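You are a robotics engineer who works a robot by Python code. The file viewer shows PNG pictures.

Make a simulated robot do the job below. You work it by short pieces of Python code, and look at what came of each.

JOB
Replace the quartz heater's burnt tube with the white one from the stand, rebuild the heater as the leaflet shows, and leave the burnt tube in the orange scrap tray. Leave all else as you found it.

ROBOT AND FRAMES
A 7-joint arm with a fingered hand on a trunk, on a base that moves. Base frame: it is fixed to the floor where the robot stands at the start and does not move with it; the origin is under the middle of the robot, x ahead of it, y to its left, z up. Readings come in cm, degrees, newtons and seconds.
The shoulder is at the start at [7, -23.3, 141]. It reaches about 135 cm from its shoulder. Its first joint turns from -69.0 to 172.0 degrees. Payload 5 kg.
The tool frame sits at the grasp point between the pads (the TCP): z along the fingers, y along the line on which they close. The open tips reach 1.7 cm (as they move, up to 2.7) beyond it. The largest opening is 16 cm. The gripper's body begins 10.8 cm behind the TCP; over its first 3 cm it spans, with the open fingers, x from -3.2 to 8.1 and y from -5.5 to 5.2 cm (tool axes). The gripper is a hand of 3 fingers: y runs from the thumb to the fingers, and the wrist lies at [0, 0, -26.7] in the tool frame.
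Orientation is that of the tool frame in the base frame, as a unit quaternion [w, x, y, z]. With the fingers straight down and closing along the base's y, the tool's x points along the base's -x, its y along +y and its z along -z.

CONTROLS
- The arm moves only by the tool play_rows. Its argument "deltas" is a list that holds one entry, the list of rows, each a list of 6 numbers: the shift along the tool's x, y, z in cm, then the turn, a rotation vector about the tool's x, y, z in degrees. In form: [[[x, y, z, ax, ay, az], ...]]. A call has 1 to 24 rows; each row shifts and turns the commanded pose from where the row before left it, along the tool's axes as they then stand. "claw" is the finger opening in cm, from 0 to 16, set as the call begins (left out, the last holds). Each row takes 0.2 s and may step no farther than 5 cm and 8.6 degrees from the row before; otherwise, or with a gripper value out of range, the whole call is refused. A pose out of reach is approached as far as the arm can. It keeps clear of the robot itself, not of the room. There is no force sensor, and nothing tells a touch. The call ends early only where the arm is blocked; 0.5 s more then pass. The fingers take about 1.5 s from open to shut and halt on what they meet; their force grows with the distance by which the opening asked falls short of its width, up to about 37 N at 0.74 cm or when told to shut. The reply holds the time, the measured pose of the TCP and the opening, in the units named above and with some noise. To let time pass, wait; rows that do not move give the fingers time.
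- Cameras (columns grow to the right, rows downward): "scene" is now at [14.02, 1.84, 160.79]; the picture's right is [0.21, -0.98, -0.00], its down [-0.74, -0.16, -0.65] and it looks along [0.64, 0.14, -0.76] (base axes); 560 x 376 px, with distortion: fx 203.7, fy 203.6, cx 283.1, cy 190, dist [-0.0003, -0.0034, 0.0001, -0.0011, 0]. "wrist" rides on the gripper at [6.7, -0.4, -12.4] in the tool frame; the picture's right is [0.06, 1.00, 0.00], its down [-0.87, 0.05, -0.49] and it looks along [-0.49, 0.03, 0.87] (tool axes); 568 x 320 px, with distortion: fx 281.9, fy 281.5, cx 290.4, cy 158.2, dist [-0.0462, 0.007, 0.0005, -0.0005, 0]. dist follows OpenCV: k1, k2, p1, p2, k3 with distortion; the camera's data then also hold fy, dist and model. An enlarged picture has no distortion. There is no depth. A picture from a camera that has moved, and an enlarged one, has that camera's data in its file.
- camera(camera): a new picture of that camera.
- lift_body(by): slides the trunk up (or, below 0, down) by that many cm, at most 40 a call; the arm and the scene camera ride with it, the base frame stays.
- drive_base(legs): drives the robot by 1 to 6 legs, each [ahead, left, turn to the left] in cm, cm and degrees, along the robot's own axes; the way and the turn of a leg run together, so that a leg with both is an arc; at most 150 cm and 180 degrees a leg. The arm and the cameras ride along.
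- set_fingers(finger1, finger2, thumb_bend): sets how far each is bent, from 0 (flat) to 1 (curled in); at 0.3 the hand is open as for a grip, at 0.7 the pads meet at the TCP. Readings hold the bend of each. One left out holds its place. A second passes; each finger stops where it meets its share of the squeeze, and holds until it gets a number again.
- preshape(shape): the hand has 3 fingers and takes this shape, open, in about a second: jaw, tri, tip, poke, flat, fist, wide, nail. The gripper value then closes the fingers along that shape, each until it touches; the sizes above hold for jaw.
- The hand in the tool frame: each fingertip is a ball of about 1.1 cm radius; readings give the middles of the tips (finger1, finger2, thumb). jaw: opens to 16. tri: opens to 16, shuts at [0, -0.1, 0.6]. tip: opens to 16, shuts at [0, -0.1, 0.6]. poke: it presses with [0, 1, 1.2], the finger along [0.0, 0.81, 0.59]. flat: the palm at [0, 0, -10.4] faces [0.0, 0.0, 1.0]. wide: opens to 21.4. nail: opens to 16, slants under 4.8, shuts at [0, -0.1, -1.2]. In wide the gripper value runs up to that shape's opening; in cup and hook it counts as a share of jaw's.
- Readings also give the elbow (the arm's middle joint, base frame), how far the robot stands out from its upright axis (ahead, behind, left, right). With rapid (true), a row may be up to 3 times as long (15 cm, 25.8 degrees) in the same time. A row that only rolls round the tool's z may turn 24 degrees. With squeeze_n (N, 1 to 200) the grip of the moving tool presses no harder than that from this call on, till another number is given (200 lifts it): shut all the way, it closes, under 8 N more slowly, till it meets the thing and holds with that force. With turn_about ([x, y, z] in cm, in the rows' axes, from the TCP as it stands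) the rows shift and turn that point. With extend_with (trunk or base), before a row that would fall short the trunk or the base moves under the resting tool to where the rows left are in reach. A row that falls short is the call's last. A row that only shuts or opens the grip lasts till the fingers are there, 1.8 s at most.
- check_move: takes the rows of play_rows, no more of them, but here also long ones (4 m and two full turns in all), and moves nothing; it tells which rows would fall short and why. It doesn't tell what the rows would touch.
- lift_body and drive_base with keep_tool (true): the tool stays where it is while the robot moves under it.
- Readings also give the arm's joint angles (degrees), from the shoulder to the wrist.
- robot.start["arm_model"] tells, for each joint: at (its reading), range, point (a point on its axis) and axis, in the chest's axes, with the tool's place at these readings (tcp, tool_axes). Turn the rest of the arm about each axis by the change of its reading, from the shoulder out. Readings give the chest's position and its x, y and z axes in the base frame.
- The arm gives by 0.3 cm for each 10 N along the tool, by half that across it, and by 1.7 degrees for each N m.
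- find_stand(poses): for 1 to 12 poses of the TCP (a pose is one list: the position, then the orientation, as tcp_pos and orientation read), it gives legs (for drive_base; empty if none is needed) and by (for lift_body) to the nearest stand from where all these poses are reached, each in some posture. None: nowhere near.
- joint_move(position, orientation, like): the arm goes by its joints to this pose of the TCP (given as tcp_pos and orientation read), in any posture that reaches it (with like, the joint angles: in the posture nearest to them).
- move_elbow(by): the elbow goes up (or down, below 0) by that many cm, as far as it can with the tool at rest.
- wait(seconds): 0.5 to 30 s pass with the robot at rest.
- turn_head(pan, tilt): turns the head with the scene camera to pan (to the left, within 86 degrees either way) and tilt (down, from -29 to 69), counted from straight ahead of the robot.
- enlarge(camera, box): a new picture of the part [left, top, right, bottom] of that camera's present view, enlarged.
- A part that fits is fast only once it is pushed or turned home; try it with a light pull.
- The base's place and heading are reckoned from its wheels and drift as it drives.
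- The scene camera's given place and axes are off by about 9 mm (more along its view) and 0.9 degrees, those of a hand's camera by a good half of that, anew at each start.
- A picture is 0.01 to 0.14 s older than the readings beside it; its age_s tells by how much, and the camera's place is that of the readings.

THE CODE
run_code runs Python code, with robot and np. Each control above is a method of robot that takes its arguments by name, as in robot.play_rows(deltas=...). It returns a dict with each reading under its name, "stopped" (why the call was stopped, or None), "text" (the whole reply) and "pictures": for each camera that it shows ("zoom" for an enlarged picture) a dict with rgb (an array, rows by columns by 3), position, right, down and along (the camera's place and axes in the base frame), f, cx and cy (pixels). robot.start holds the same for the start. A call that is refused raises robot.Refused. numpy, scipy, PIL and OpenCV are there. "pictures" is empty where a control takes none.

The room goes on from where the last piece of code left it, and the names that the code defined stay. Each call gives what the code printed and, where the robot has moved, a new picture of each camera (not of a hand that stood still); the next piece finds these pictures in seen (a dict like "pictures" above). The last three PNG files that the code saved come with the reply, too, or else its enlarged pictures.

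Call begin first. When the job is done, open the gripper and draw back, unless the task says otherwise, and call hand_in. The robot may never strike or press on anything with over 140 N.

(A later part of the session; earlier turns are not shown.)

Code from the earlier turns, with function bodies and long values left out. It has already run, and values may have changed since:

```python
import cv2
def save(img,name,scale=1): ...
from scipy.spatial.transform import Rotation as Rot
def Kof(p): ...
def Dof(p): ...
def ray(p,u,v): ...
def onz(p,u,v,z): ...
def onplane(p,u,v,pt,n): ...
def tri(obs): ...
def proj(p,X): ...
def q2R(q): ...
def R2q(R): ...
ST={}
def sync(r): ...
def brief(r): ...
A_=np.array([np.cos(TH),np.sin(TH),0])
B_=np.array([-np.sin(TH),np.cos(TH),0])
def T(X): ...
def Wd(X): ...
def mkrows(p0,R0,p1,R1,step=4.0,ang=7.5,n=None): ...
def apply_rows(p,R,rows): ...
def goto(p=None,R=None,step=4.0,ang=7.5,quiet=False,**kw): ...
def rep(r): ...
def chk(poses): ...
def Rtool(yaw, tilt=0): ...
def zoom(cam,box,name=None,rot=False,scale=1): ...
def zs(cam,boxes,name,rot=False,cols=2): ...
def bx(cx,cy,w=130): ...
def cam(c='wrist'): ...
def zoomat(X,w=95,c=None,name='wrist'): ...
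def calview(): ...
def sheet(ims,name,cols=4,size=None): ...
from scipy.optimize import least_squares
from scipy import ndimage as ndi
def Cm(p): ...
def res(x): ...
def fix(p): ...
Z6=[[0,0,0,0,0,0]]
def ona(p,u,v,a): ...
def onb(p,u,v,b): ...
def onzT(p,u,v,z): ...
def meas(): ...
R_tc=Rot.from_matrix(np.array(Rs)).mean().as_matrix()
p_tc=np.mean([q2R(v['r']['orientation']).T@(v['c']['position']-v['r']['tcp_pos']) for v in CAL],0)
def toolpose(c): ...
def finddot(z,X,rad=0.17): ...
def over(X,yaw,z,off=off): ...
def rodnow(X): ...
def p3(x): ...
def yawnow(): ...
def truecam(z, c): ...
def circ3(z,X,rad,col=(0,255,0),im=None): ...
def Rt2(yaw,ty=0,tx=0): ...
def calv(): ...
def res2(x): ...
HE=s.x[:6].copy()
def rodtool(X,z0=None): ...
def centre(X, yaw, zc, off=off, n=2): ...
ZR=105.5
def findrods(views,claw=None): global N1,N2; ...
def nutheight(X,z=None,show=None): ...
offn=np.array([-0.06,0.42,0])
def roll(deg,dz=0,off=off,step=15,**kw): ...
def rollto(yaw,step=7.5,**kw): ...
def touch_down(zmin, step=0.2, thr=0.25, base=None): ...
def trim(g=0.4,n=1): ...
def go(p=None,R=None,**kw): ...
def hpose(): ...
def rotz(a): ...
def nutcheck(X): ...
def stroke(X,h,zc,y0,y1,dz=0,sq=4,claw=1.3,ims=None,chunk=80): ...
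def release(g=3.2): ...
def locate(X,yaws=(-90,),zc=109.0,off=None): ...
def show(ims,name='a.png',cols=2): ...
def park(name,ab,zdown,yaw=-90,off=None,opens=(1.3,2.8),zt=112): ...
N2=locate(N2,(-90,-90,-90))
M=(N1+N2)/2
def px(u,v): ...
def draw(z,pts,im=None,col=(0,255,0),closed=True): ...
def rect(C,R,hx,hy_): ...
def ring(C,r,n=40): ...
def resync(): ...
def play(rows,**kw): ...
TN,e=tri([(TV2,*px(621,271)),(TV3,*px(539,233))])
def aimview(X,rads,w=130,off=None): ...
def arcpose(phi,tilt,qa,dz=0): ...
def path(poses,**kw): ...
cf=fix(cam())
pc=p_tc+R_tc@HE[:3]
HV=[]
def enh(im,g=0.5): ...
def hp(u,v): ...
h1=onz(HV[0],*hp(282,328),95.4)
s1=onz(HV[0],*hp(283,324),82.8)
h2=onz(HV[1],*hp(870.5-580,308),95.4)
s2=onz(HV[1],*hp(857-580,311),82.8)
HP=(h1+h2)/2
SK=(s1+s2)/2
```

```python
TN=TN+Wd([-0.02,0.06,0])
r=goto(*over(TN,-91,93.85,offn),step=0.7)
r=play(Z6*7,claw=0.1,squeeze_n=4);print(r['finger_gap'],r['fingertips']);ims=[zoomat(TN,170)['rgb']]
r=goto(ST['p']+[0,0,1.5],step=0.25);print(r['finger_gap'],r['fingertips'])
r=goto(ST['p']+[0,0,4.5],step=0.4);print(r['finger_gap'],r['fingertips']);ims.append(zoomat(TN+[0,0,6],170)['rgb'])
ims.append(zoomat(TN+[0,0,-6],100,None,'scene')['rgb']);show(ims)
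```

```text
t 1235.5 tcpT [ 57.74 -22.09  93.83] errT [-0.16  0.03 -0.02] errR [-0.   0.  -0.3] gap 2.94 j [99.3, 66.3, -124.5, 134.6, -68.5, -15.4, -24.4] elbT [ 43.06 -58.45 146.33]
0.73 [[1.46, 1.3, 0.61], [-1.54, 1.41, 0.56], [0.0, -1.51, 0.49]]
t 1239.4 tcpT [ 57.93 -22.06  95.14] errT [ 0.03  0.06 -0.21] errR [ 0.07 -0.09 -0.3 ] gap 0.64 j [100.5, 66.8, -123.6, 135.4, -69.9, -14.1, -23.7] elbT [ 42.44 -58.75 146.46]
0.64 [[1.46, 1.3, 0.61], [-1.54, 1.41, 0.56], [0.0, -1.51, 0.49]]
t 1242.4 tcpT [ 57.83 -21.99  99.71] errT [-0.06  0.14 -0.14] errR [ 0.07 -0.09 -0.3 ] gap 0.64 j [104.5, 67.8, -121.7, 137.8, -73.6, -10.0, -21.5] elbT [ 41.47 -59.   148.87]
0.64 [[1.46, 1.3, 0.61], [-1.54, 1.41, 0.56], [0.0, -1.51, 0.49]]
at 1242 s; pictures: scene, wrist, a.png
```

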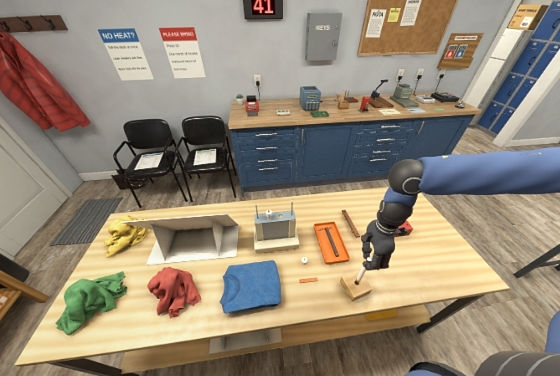

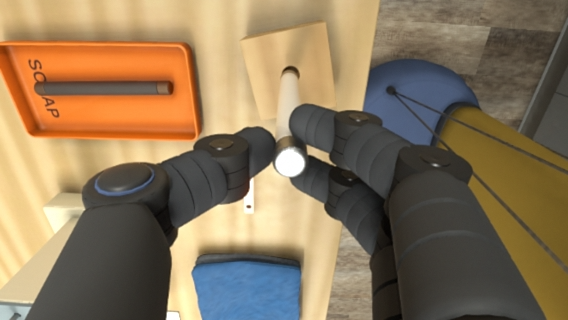

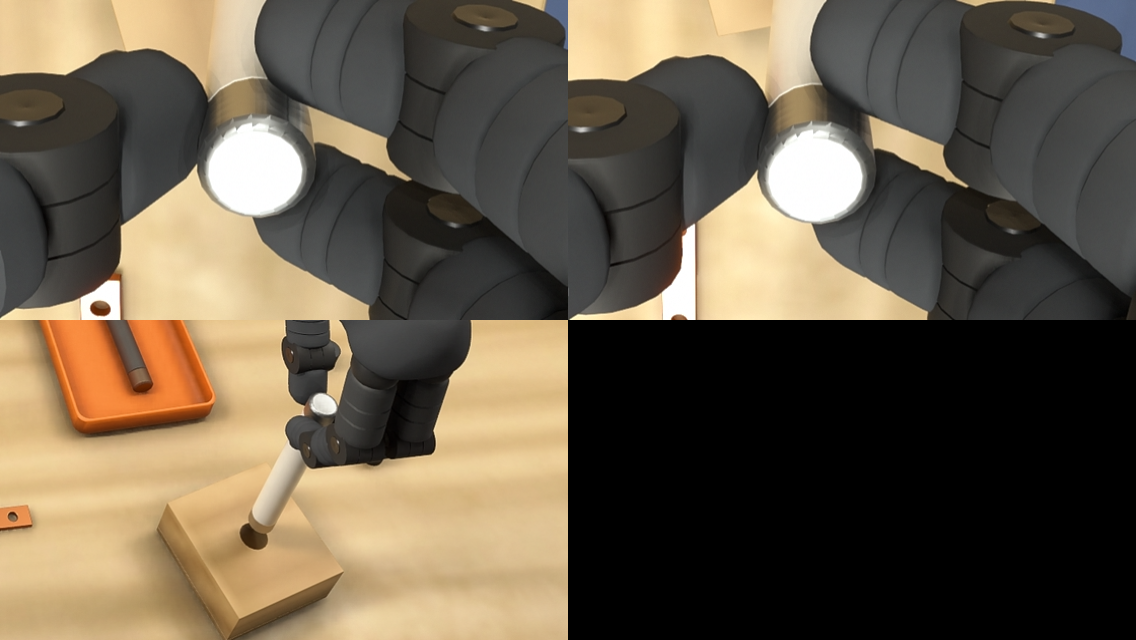

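```python
go(Wd([66,-17,104]),step=1.2);go(Wd([76,4,116]),step=1.5);go(*over(HP,-91,116,offn),step=1.2);go(*over(HP,-91,114.0,offn),step=0.8)
robot.wait(seconds=0.5);c=cam();P,R=toolpose(c);cf=fix(c)
zb=fix(zoomat(P+R@[0,0.42,16.7],95,cf));zt_=fix(zoomat(P+R@[0,0.42,-0.6],95,cf))
zs_=zoomat(HP+[0,0,1.5],60,None,'scene')
im=draw(zb,ring(HP,0.98),col=(255,0,0));
save(np.hstack([im,zt_['rgb']]),'a.png');save(im[:,100:460],'b.png',2.5);save(zs_['rgb'],'c.png',1.5)
```

```text
at 1255 s; pictures: scene, wrist, a.png, b.png, c.png
```

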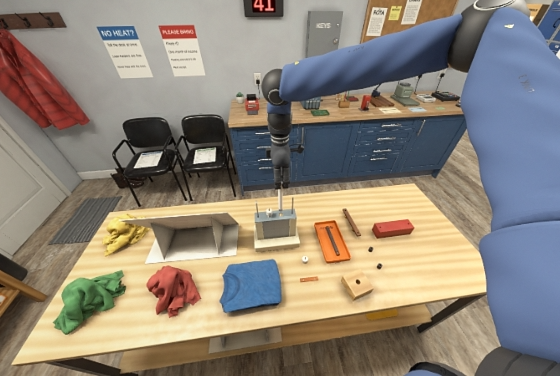

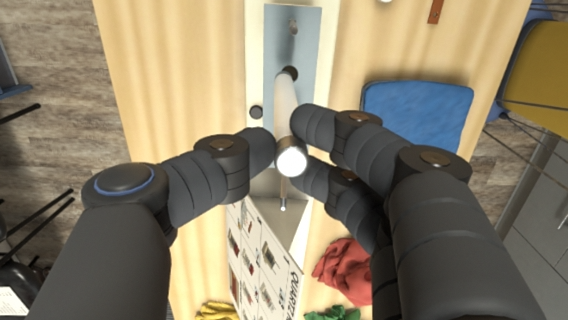

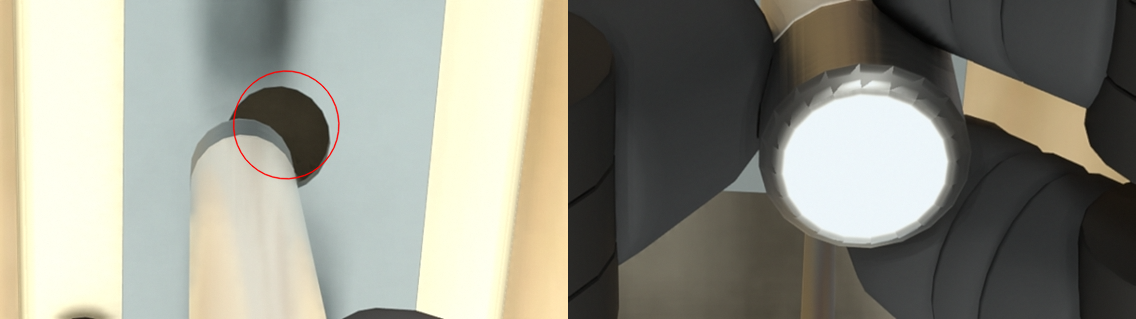

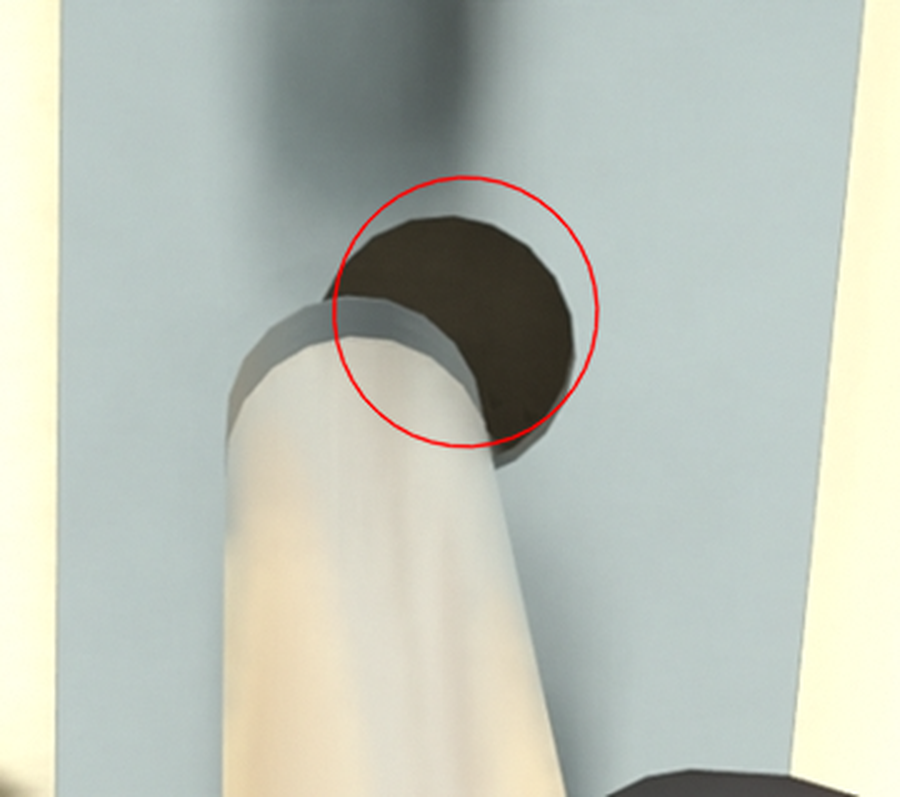

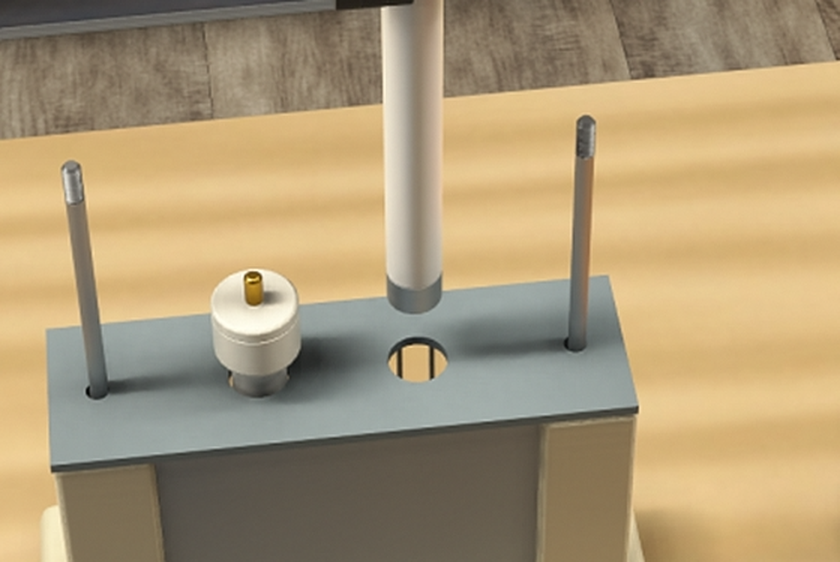

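```python
def fitcircle3(z,pts,zplane,rad=None):
    Q=np.array([onz(z,u,v,zplane)[:2] for u,v in pts]);c0=Q.mean(0)
    def f(x): return np.linalg.norm(Q-x[:2],axis=1)-(x[2] if rad is None else rad)
    best=None
    for d in ([0,0],[0.5,0],[-0.5,0],[0,0.5],[0,-0.5]):
        s=least_squares(f,np.r_[c0+d,rad or 0.9],loss='soft_l1',f_scale=0.02)
        if best is None or s.cost<best.cost: best=s
    return np.r_[best.x[:2],zplane],best.x[2],np.std(best.fun)
def holepts(z,X):
    g=z['rgb'].astype(float);dark=(g.sum(2)<230);lab,n=ndi.label(dark);u,v=proj(z,X)[0]
    best=min(range(1,n+1),key=lambda i: np.hypot(*(np.array(ndi.center_of_mass(lab==i))[::-1]-[u,v]))+(1e4 if (lab==i).sum()<300 else 0))
    m=(lab==best).astype(np.uint8);cn=max(cv2.findContours(m,cv2.RETR_EXTERNAL,cv2.CHAIN_APPROX_NONE)[0],key=len)[:,0]
    plate=(g[...,1]>150)&(g[...,1]-g[...,0]>6);near=ndi.binary_dilation(plate,iterations=3)
    return [p for p in cn if near[p[1],p[0]]]
for k in range(5):
    goto(ST['p']+[0,0,0.4*(-1)**k],quiet=True);robot.wait(seconds=0.5);c=cam();P,R=toolpose(c);cf=fix(c)
    z=fix(zoomat(HP,95,cf));pts=holepts(z,HP);Xh,rad,e=fitcircle3(z,pts[::3],95.43)
    z2=fix(zoomat(N2,95,cf));d=finddot(z2,N2)
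    print(T(Xh),round(rad,2),round(e,3),'N2',T(onz(z2,*d,ZR)) if d else None,'errT',T(P-ST['p']),np.degrees(T(Rot.from_matrix(R@ST['R'].T).as_rotvec())))
print(T(N2))
```

```text
[86.24  6.25 95.43] 0.94 0.007 N2 [ 86.4   16.59 105.5 ] errT [ 0.05  0.04 -0.13] [0.11 0.04 0.26]
[86.25  6.27 95.43] 0.94 0.015 N2 [ 86.4   16.69 105.5 ] errT [ 0.02  0.03 -0.05] [ 0.17 -0.05  0.2 ]
[86.4   6.03 95.43] 0.95 0.006 N2 [ 86.58  16.38 105.5 ] errT [ 0.15 -0.15 -0.11] [0.03 0.05 0.16]
[86.36  6.14 95.43] 0.95 0.007 N2 [ 86.53  16.58 105.5 ] errT [0.15 0.   0.11] [0.06 0.03 0.16]
[86.3   6.19 95.43] 0.95 0.007 N2 [ 86.48  16.56 105.5 ] errT [ 0.11  0.06 -0.02] [0.13 0.08 0.11]
[ 86.37  16.64 105.5 ]
at 1260 s; pictures: scene, wrist, 1988_zoom.png, 1992_zoom.png, 1993_zoom.png
```

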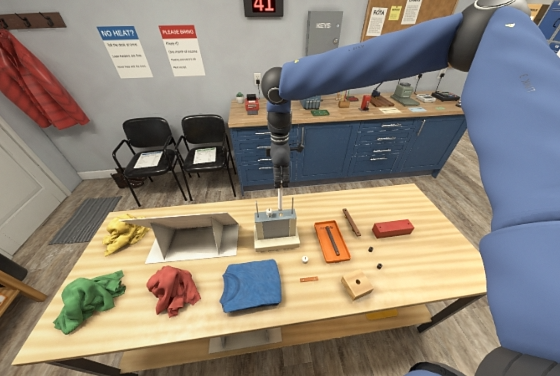

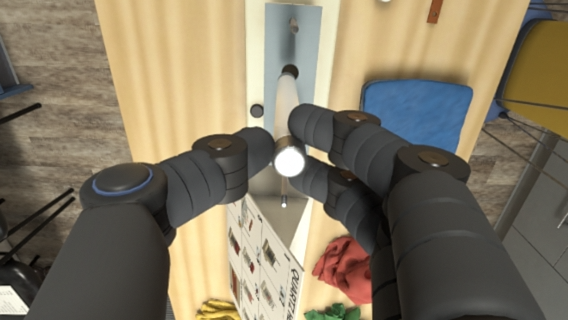

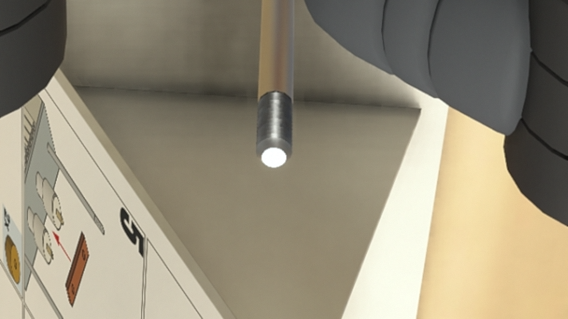

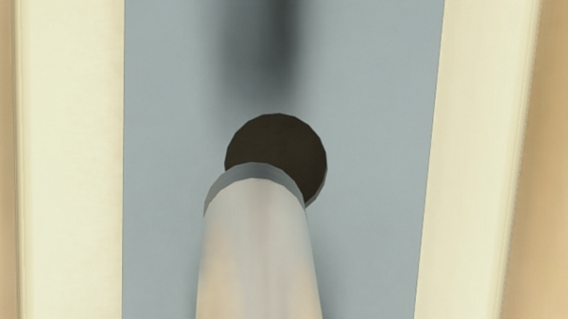

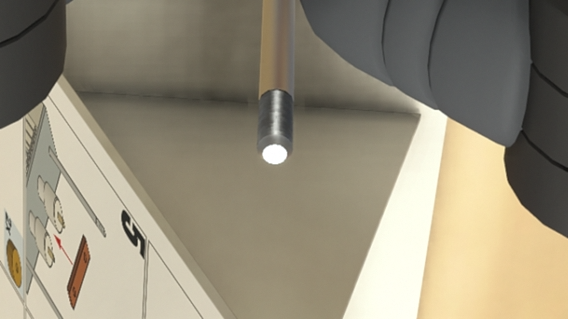

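```python
HP=Wd([86.24,6.14,95.43])
goto(*over(HP,-91,112.7,offn),step=0.4,quiet=True);robot.wait(seconds=1)
def tubeview(zb=16.5,name='a.png'):
    c=cam();P,R=toolpose(c);cf=fix(c);z=fix(zoomat(HP+[0,0,0.5],95,cf))
    try:
        Xh,rad,e=fitcircle3(z,holepts(z,HP)[::3],95.43,0.95)
    except Exception as ex: Xh=HP
    Cb=Xh.copy();Cb[2]=(P+R@[0,0,zb])[2]
    im=draw(z,ring(Xh,0.95),col=(255,0,0));im=draw(z,ring(Cb,0.9),im)
    s_=zoomat(HP+[0,0,1.5],60,None,'scene')['rgb']
    save(np.hstack([cv2.resize(im[40:300,140:430],None,fx=2,fy=2,interpolation=cv2.INTER_CUBIC),cv2.resize(s_[60:320,140:430],None,fx=2,fy=2,interpolation=cv2.INTER_CUBIC)]),name)
    print('hole in tool',R.T@(Xh-P),'foot height',Cb[2]-0.17-95.43,ST['r']['finger_gap'])
    return z,Xh,Cb,P,R
tv=tubeview()
```

```text
hole in tool [-0.04  0.34 17.26] foot height 0.5841169138535207 0.65
at 1262 s; pictures: scene, wrist, a.png
```

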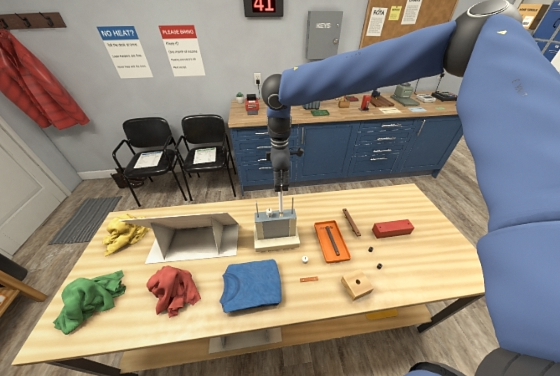

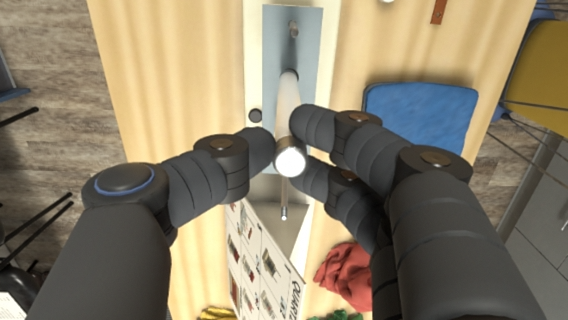

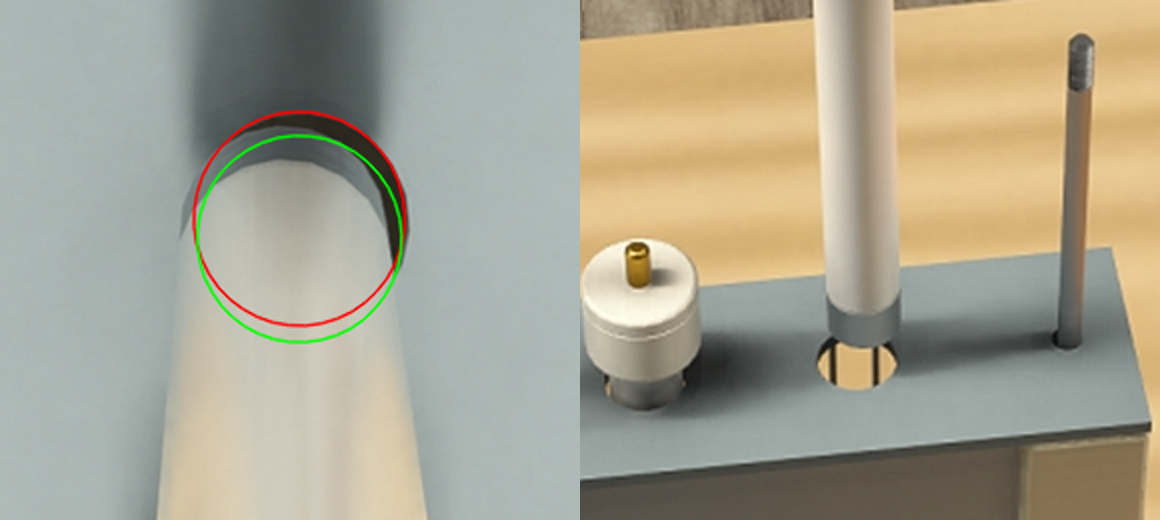

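```python
goto(ST['p']+ST['R']@[-0.12,0.15,0.25],step=0.2,quiet=True);robot.wait(seconds=0.8);tv=tubeview(name='b.png')
r=goto(ST['p']+[0,0,-1.0],step=0.15);robot.wait(seconds=0.5)
save(zoomat(HP+[0,0,1.5],60,None,'scene')['rgb'],'c.png')
```

```text
hole in tool [ 0.06  0.23 16.98] foot height 0.30716331060732216 0.65
t 1265.6 tcpT [ 86.3    6.12 111.3 ] errT [-0.21 -0.08 -0.15] errR [-0.14  0.18  0.02] gap 0.65 j [111.4, 25.9, -116.0, 103.4, -70.1, 14.8, -13.2] elbT [ 66.16 -29.6  160.85]
at 1266 s; pictures: scene, wrist, b.png, c.png
```

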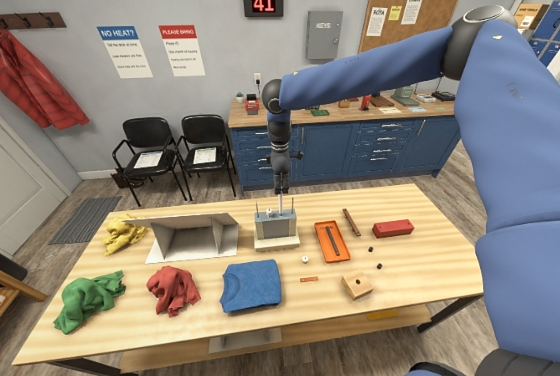

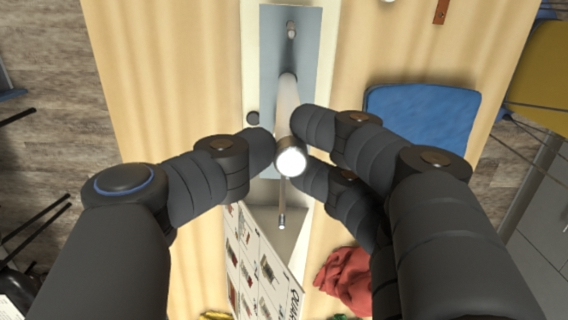

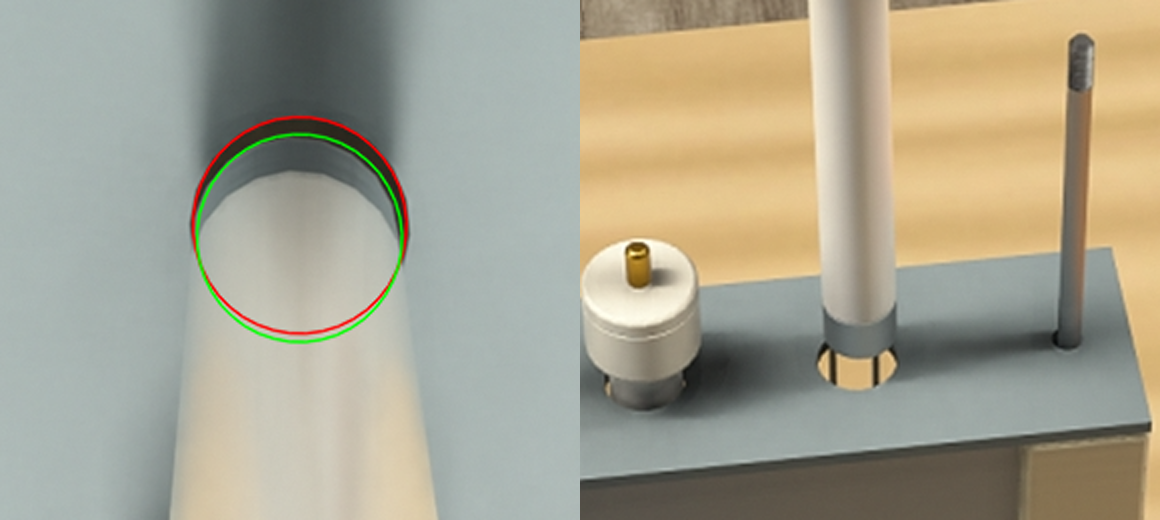

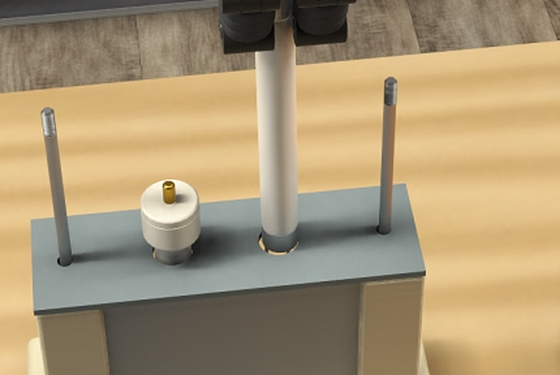

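```python
def tubetop():
    c=cam();P,R=toolpose(c);z=fix(zoomat(P+R@[0,0.42,-1],95,fix(c)));g=z['rgb'].min(2)>190
    g=ndi.binary_opening(g,iterations=4);lab,n=ndi.label(g);u,v=proj(z,P+R@[0,0.42,-1])[0];i=lab[int(v),int(u)]
    if i==0: return None
    cy,cx=ndi.center_of_mass(lab==i);o,d=ray(z,cx,cy);o=R.T@(o-P);d=R.T@d;q=o+d*(0-o[0])/d[0]
    return np.round(q[1:],2),int((lab==i).sum())
print(tubetop());ims=[]
r=goto(ST['p']+[0,0,-1.2],step=0.2);print(tubetop());ims.append(zoomat(HP+[0,0,1.5],60,None,'scene')['rgb'])
r=goto(*over(HP,-91,106,offn),step=0.4);print(tubetop());trim(0.3)
r=goto(*over(HP,-91,101,offn),step=0.4);print(tubetop());trim(0.3);ims.append(zoomat(HP+[0,0,1.5],60,None,'scene')['rgb'])
ims.append(zoomat(HP+[0,0,1.5],130)['rgb']);show(ims)
```

```text
(array([ 0.49, -0.77]), 19258)
t 1267.7 tcpT [ 86.41   6.31 110.15] errT [-0.1   0.12 -0.1 ] errR [-0.14  0.18  0.02] gap 0.69 j [110.5, 25.9, -116.2, 103.3, -69.7, 14.0, -13.1] elbT [ 67.18 -29.48 159.99]
(array([ 0.49, -0.75]), 19676)
t 1270.2 tcpT [ 86.52   5.84 105.78] errT [-0.14 -0.23 -0.22] errR [-0.05  0.25  0.02] gap 0.69 j [108.2, 25.5, -117.9, 102.7, -67.5, 11.6, -13.4] elbT [ 67.54 -29.16 157.45]
(array([ 0.5 , -0.71]), 19831)
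t 1273.8 tcpT [ 86.56   6.01 100.97] errT [-0.1  -0.06 -0.03] errR [-0.14  0.18  0.02] gap 0.68 j [104.9, 24.8, -119.4, 101.6, -65.2, 8.5, -13.6] elbT [ 68.59 -28.67 154.44]
(array([ 0.48, -0.71]), 20035)
at 1274 s; pictures: scene, wrist, a.png
```

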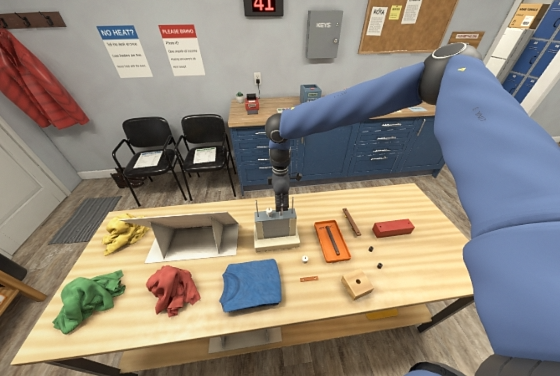

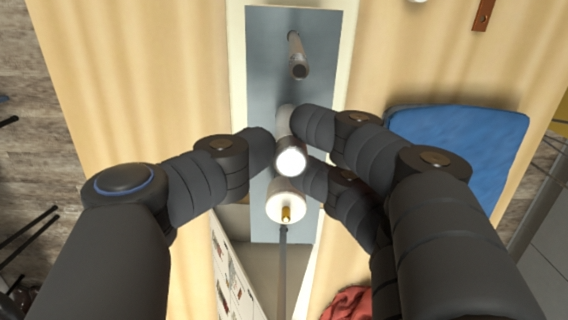

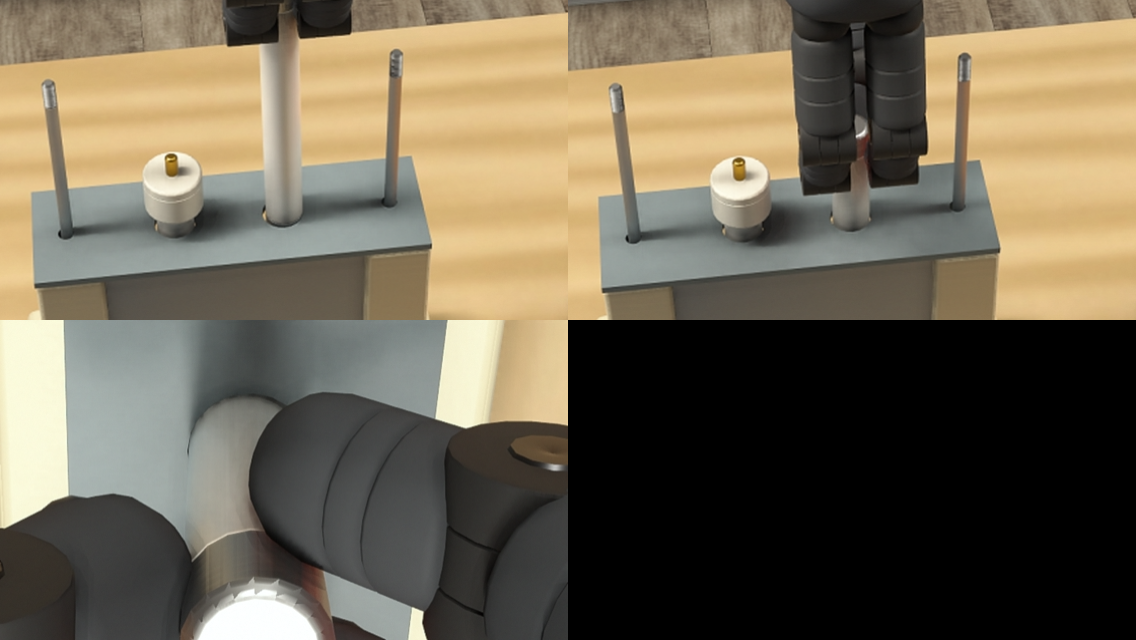

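```python
z0=-0.71
while ST['p'][2]>97.85:
    r=goto(ST['p']+[0,0,-min(0.3,ST['p'][2]-97.8)],step=0.15,quiet=True);t=tubetop();e=r['tcp_pos'][2]-ST['p'][2]
    print(round(ST['p'][2],2),round(e,2),t,r['finger_gap'])
    if t is None or t[0][1]<z0-0.22 or e>0.3: break
show([zoomat(HP+[0,0,1.5],60,None,'scene')['rgb'],zoomat(HP+[0,0,1.5],130)['rgb']])
```

```text
100.71 0.08 (array([ 0.48, -0.73]), 19044) 0.68
100.41 0.03 (array([ 0.47, -0.7 ]), 20268) 0.68
100.11 -0.03 (array([ 0.47, -0.73]), 19217) 0.68
99.81 0.04 (array([ 0.48, -0.73]), 19208) 0.68
99.51 0.0 (array([ 0.48, -0.72]), 19542) 0.68
99.21 0.1 (array([ 0.48, -0.72]), 19771) 0.68
98.91 0.18 (array([ 0.5 , -0.93]), 19708) 0.68
at 1279 s; pictures: scene, wrist, a.png
```

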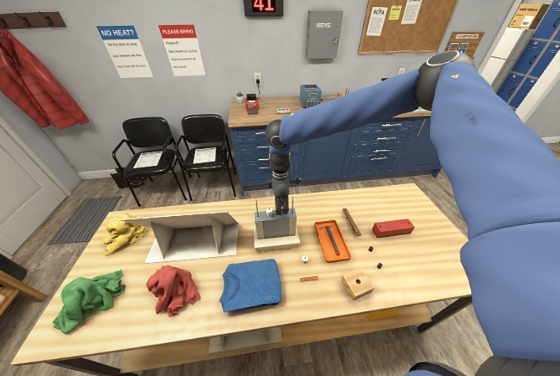

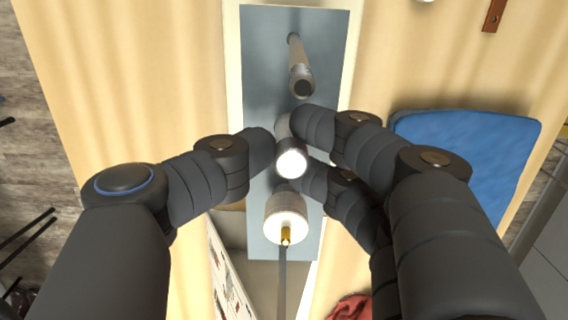

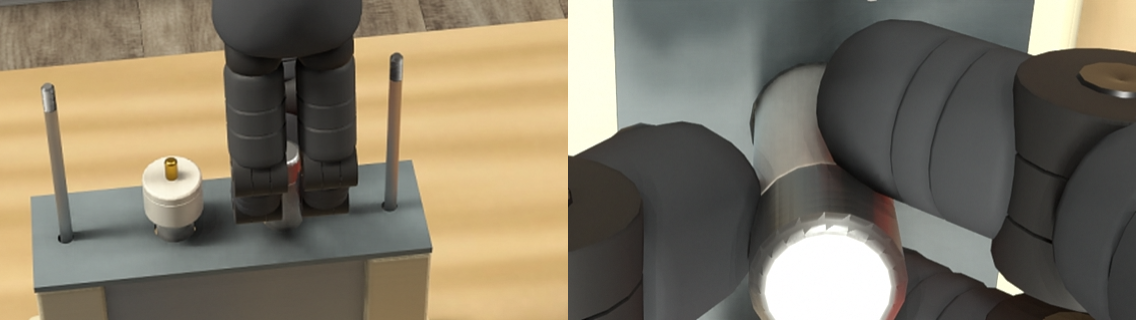

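```python
goto(ST['p']+[0,0,0.45],step=0.15,quiet=True);robot.wait(seconds=0.6)
def leanview(name='a.png'):
    t=tubetop();c=cam();P,R=toolpose(c);top=P+R@np.r_[0,t[0]];z=fix(zoomat(top+[0,0,-2],130,fix(c)))
    im=draw(z,ring(top,0.7));b=top.copy();b[2]=95.43;im=draw(z,ring(b,0.9),im);b[2]=top[2]-1.3;im=draw(z,ring(b,0.9),im)
    save(im[:,130:430],name,2.6);print('top',T(top),t,'HP',T(HP))
leanview()
```

```text
top [ 86.11   5.95 100.29] (array([ 0.5 , -0.85]), 19074) HP [86.24  6.14 95.43]
at 1281 s; pictures: scene, wrist, a.png
```

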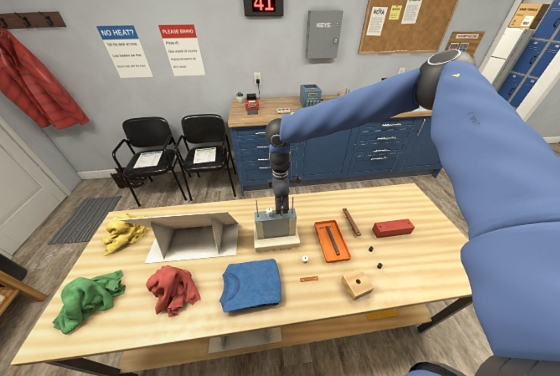

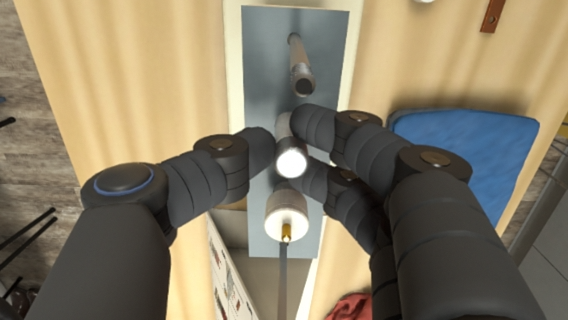

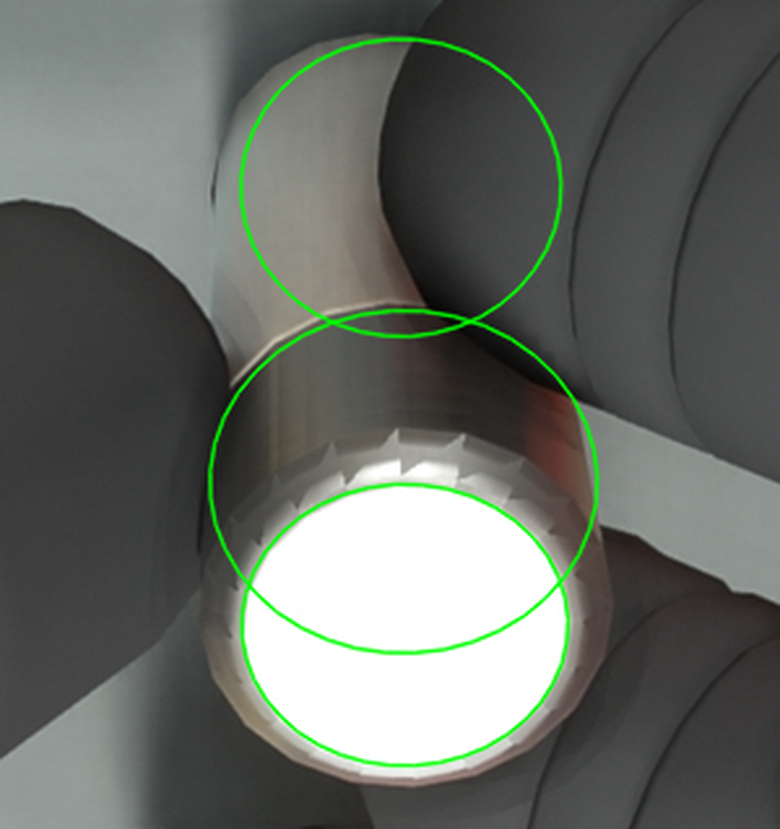

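```python
def tipabout(Q,axis,deg,shift=(0,0,0)):
    dR=Rot.from_rotvec(np.radians(deg)*np.array(axis,float)).as_matrix()
    return goto(Q+dR@(ST['p']-Q)+np.array(shift),dR@ST['R'],quiet=True,step=0.2,ang=0.7)
Q=ST['p']+ST['R']@[0,0.42,0];Q[2]=95.3
tipabout(Q,B_,1.4,Wd([-0.03,0,0]));robot.wait(seconds=0.8);leanview()
```

```text
top [ 86.24   6.1  100.23] (array([ 0.48, -0.88]), 19740) HP [86.24  6.14 95.43]
at 1282 s; pictures: scene, wrist, a.png
```

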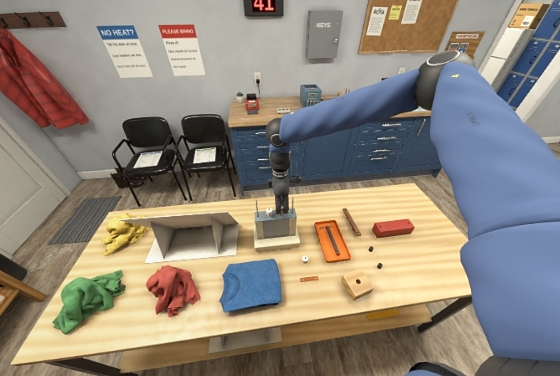

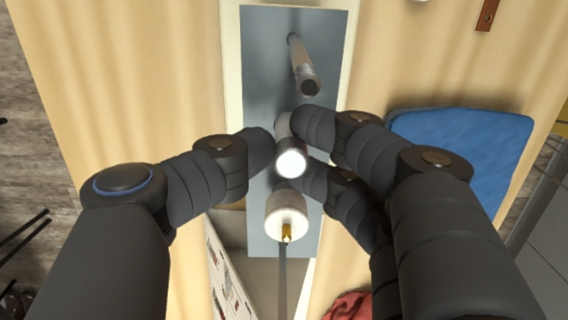

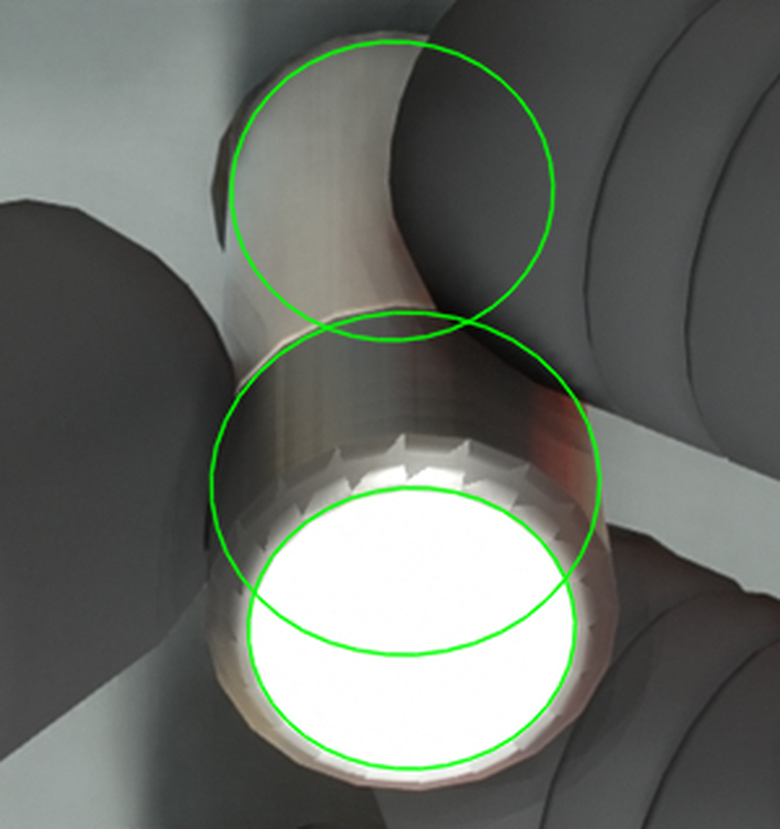

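```python
goto(ST['p']+Wd([0.03,0,0]),quiet=True)
z0=tubetop()[0][1]
while ST['p'][2]>97.85:
    r=goto(ST['p']+[0,0,-min(0.25,ST['p'][2]-97.8)],step=0.15,quiet=True);t=tubetop();e=r['tcp_pos'][2]-ST['p'][2]
    print(round(ST['p'][2],2),round(e,2),t,r['finger_gap'])
    if t is None or t[0][1]<z0-0.18 or e>0.3: break
show([zoomat(HP+[0,0,1.5],60,None,'scene')['rgb'],zoomat(HP+[0,0,1.5],130)['rgb']])
```

```text
99.1 -0.1 (array([ 0.48, -0.88]), 20352) 0.8
98.85 0.07 (array([ 0.48, -0.96]), 20448) 0.84
98.6 0.05 (array([ 0.49, -1.23]), 20914) 0.72
at 1285 s; pictures: scene, wrist, a.png
```

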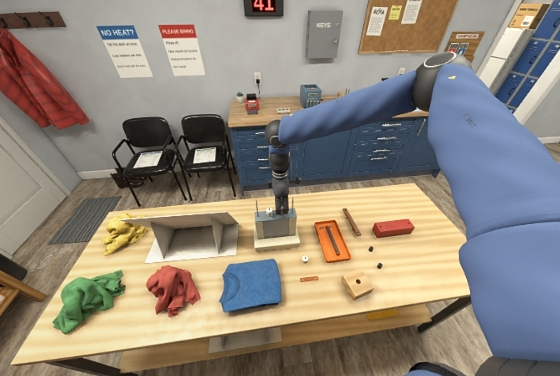

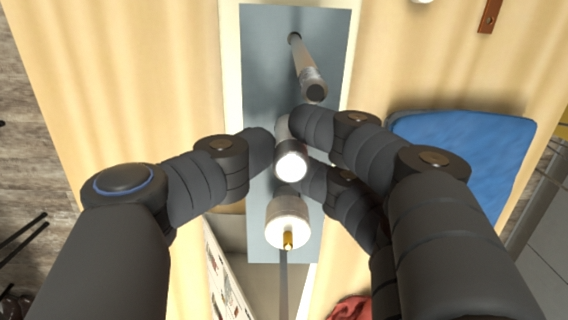

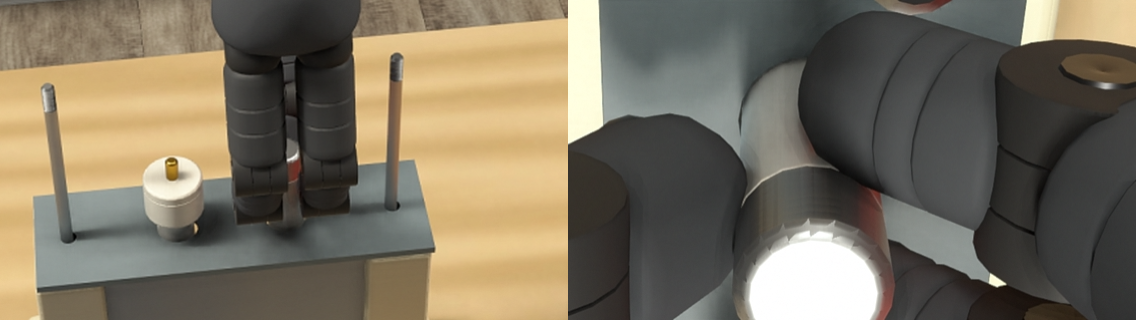

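```python
def tryin(zmin=97.8):
    z0=tubetop()[0][1]
    while ST['p'][2]>zmin+0.02:
        r=goto(ST['p']+[0,0,-min(0.2,ST['p'][2]-zmin)],step=0.15,quiet=True);t=tubetop();e=r['tcp_pos'][2]-ST['p'][2]
        print(round(ST['p'][2],2),round(e,2),t,r['finger_gap'])
        if t is None or t[0][1]<z0-0.15 or e>0.3: return False
    return True
goto(ST['p']+[0,0,0.5],step=0.15,quiet=True)
Q=ST['p']+ST['R']@[0,0.42,0];Q[2]=95.3
tipabout(Q,A_,1.2,Wd([0,0.08,0]));robot.wait(seconds=0.8);leanview('b.png')
print(tryin())
show([zoomat(HP+[0,0,1.5],60,None,'scene')['rgb'],zoomat(HP+[0,0,1.5],130)['rgb']])
```

```text
top [ 86.2    6.11 100.27] (array([ 0.48, -1.17]), 20370) HP [86.24  6.14 95.43]
98.9 0.03 (array([ 0.48, -1.17]), 20431) 0.51
98.7 0.12 (array([ 0.48, -1.18]), 20518) 0.51
98.5 0.06 (array([ 0.49, -1.37]), 20248) 0.52
False
at 1290 s; pictures: scene, wrist, b.png, a.png
```

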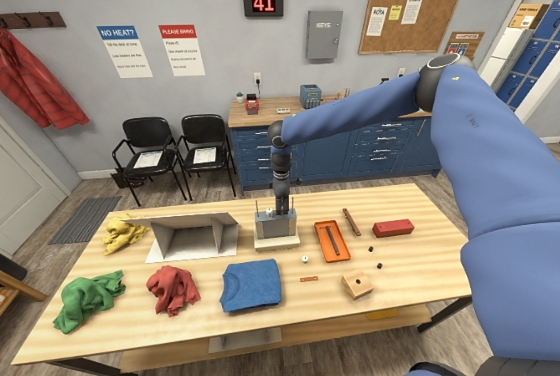

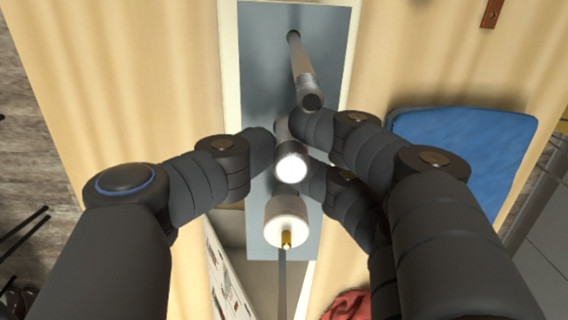

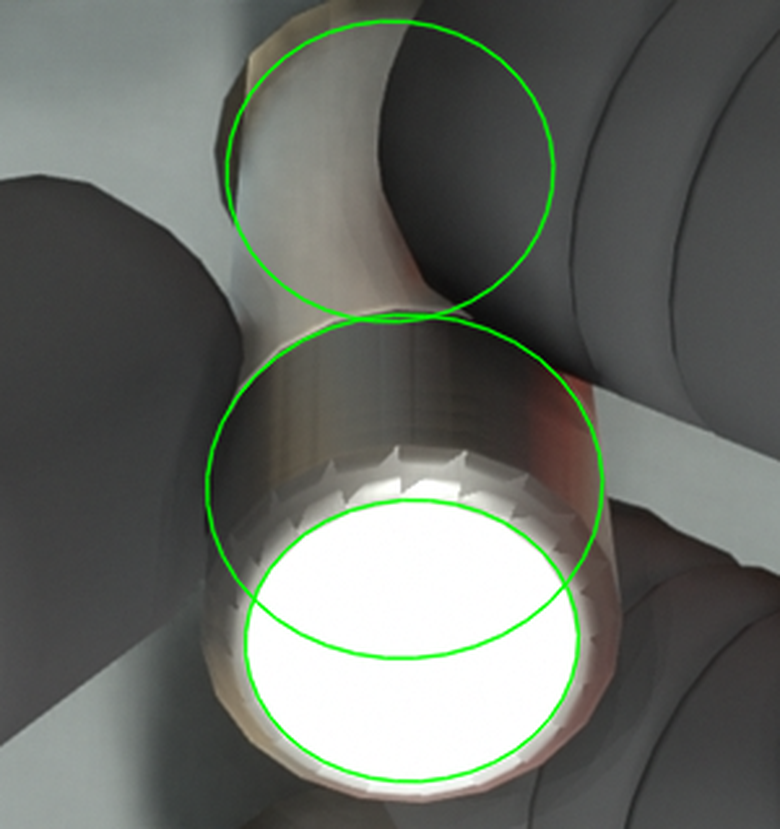

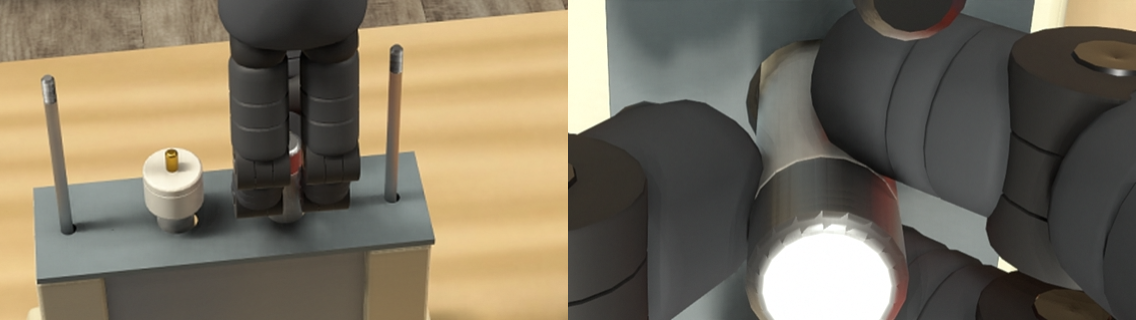

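```python
goto(ST['p']+[0,0,0.1],quiet=True)
for g in (1.0,1.5,2.8): play(Z6*2,claw=g,squeeze_n=6)
goto(ST['p']+[0,0,11],step=1.5,quiet=True);go(R=Rtool(-90));ims=[zoomat(HP+[0,0,1.5],60,None,'scene')['rgb'],zoomat(HP+[0,0,1.5],130)['rgb']];show(ims,'b.png')
go(Wd([96,6,114]),Rtool(-45),claw=14);go(Wd([102,6,110]),Rtool(0,-10))
chk([(Wd([101,6.3,90]),Rtool(0,-20))])
```

```text
2 every row is in reach
fingertips at the last pose, as now bent (base frame): [[100.0, 20.7, 88.9], [97.3, 20.1, 89.9], [95.1, 36.3, 89.4]]
at 1301 s; pictures: scene, wrist, b.png
```

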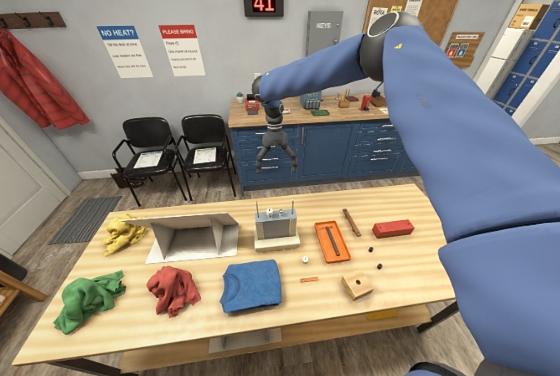

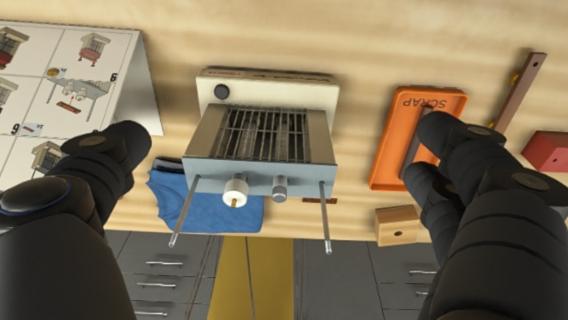

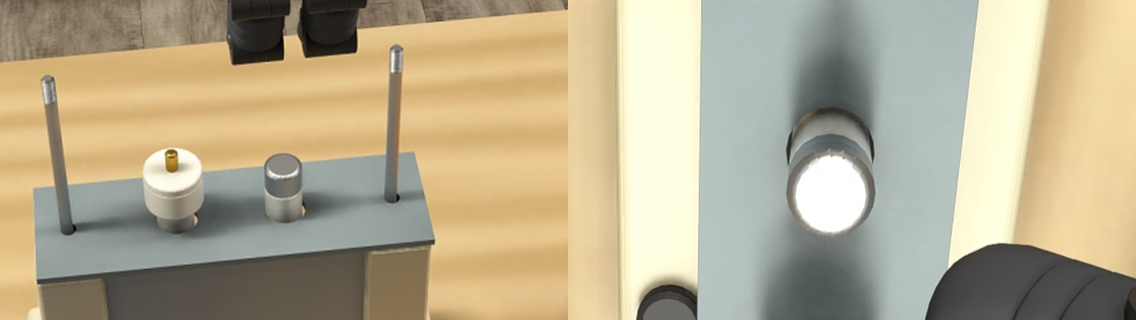

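```python
Fa=fix(zoomat(HP+[0,0,3],95))
go(Wd([101,6.3,92]),Rtool(0,-20));c=fix(cam());Fb=fix(zoomat(Wd([86.2,8.7,84]),170,c));save(enh(Fb['rgb'],0.55)[::-1,::-1],'b.png',2)
go(Wd([102,6,110]),Rtool(0,-10));go(Wd([96,6,114]),Rtool(-45),claw=12);go(*over(HP,-91,109,offn));Fc=fix(zoomat(HP+[0,0,3],95))
go(Wd([75,8.8,108]),Rtool(-150));go(Wd([75,8.8,101]),Rtool(-181,-35));U4=fix(zoomat(M-[0,0,8],170))
sheet([Fa['rgb'],Fc['rgb']],'a.png',2);save(U4['rgb'],'c.png',2)
```

```text
at 1315 s; pictures: scene, wrist, b.png, a.png, c.png
```

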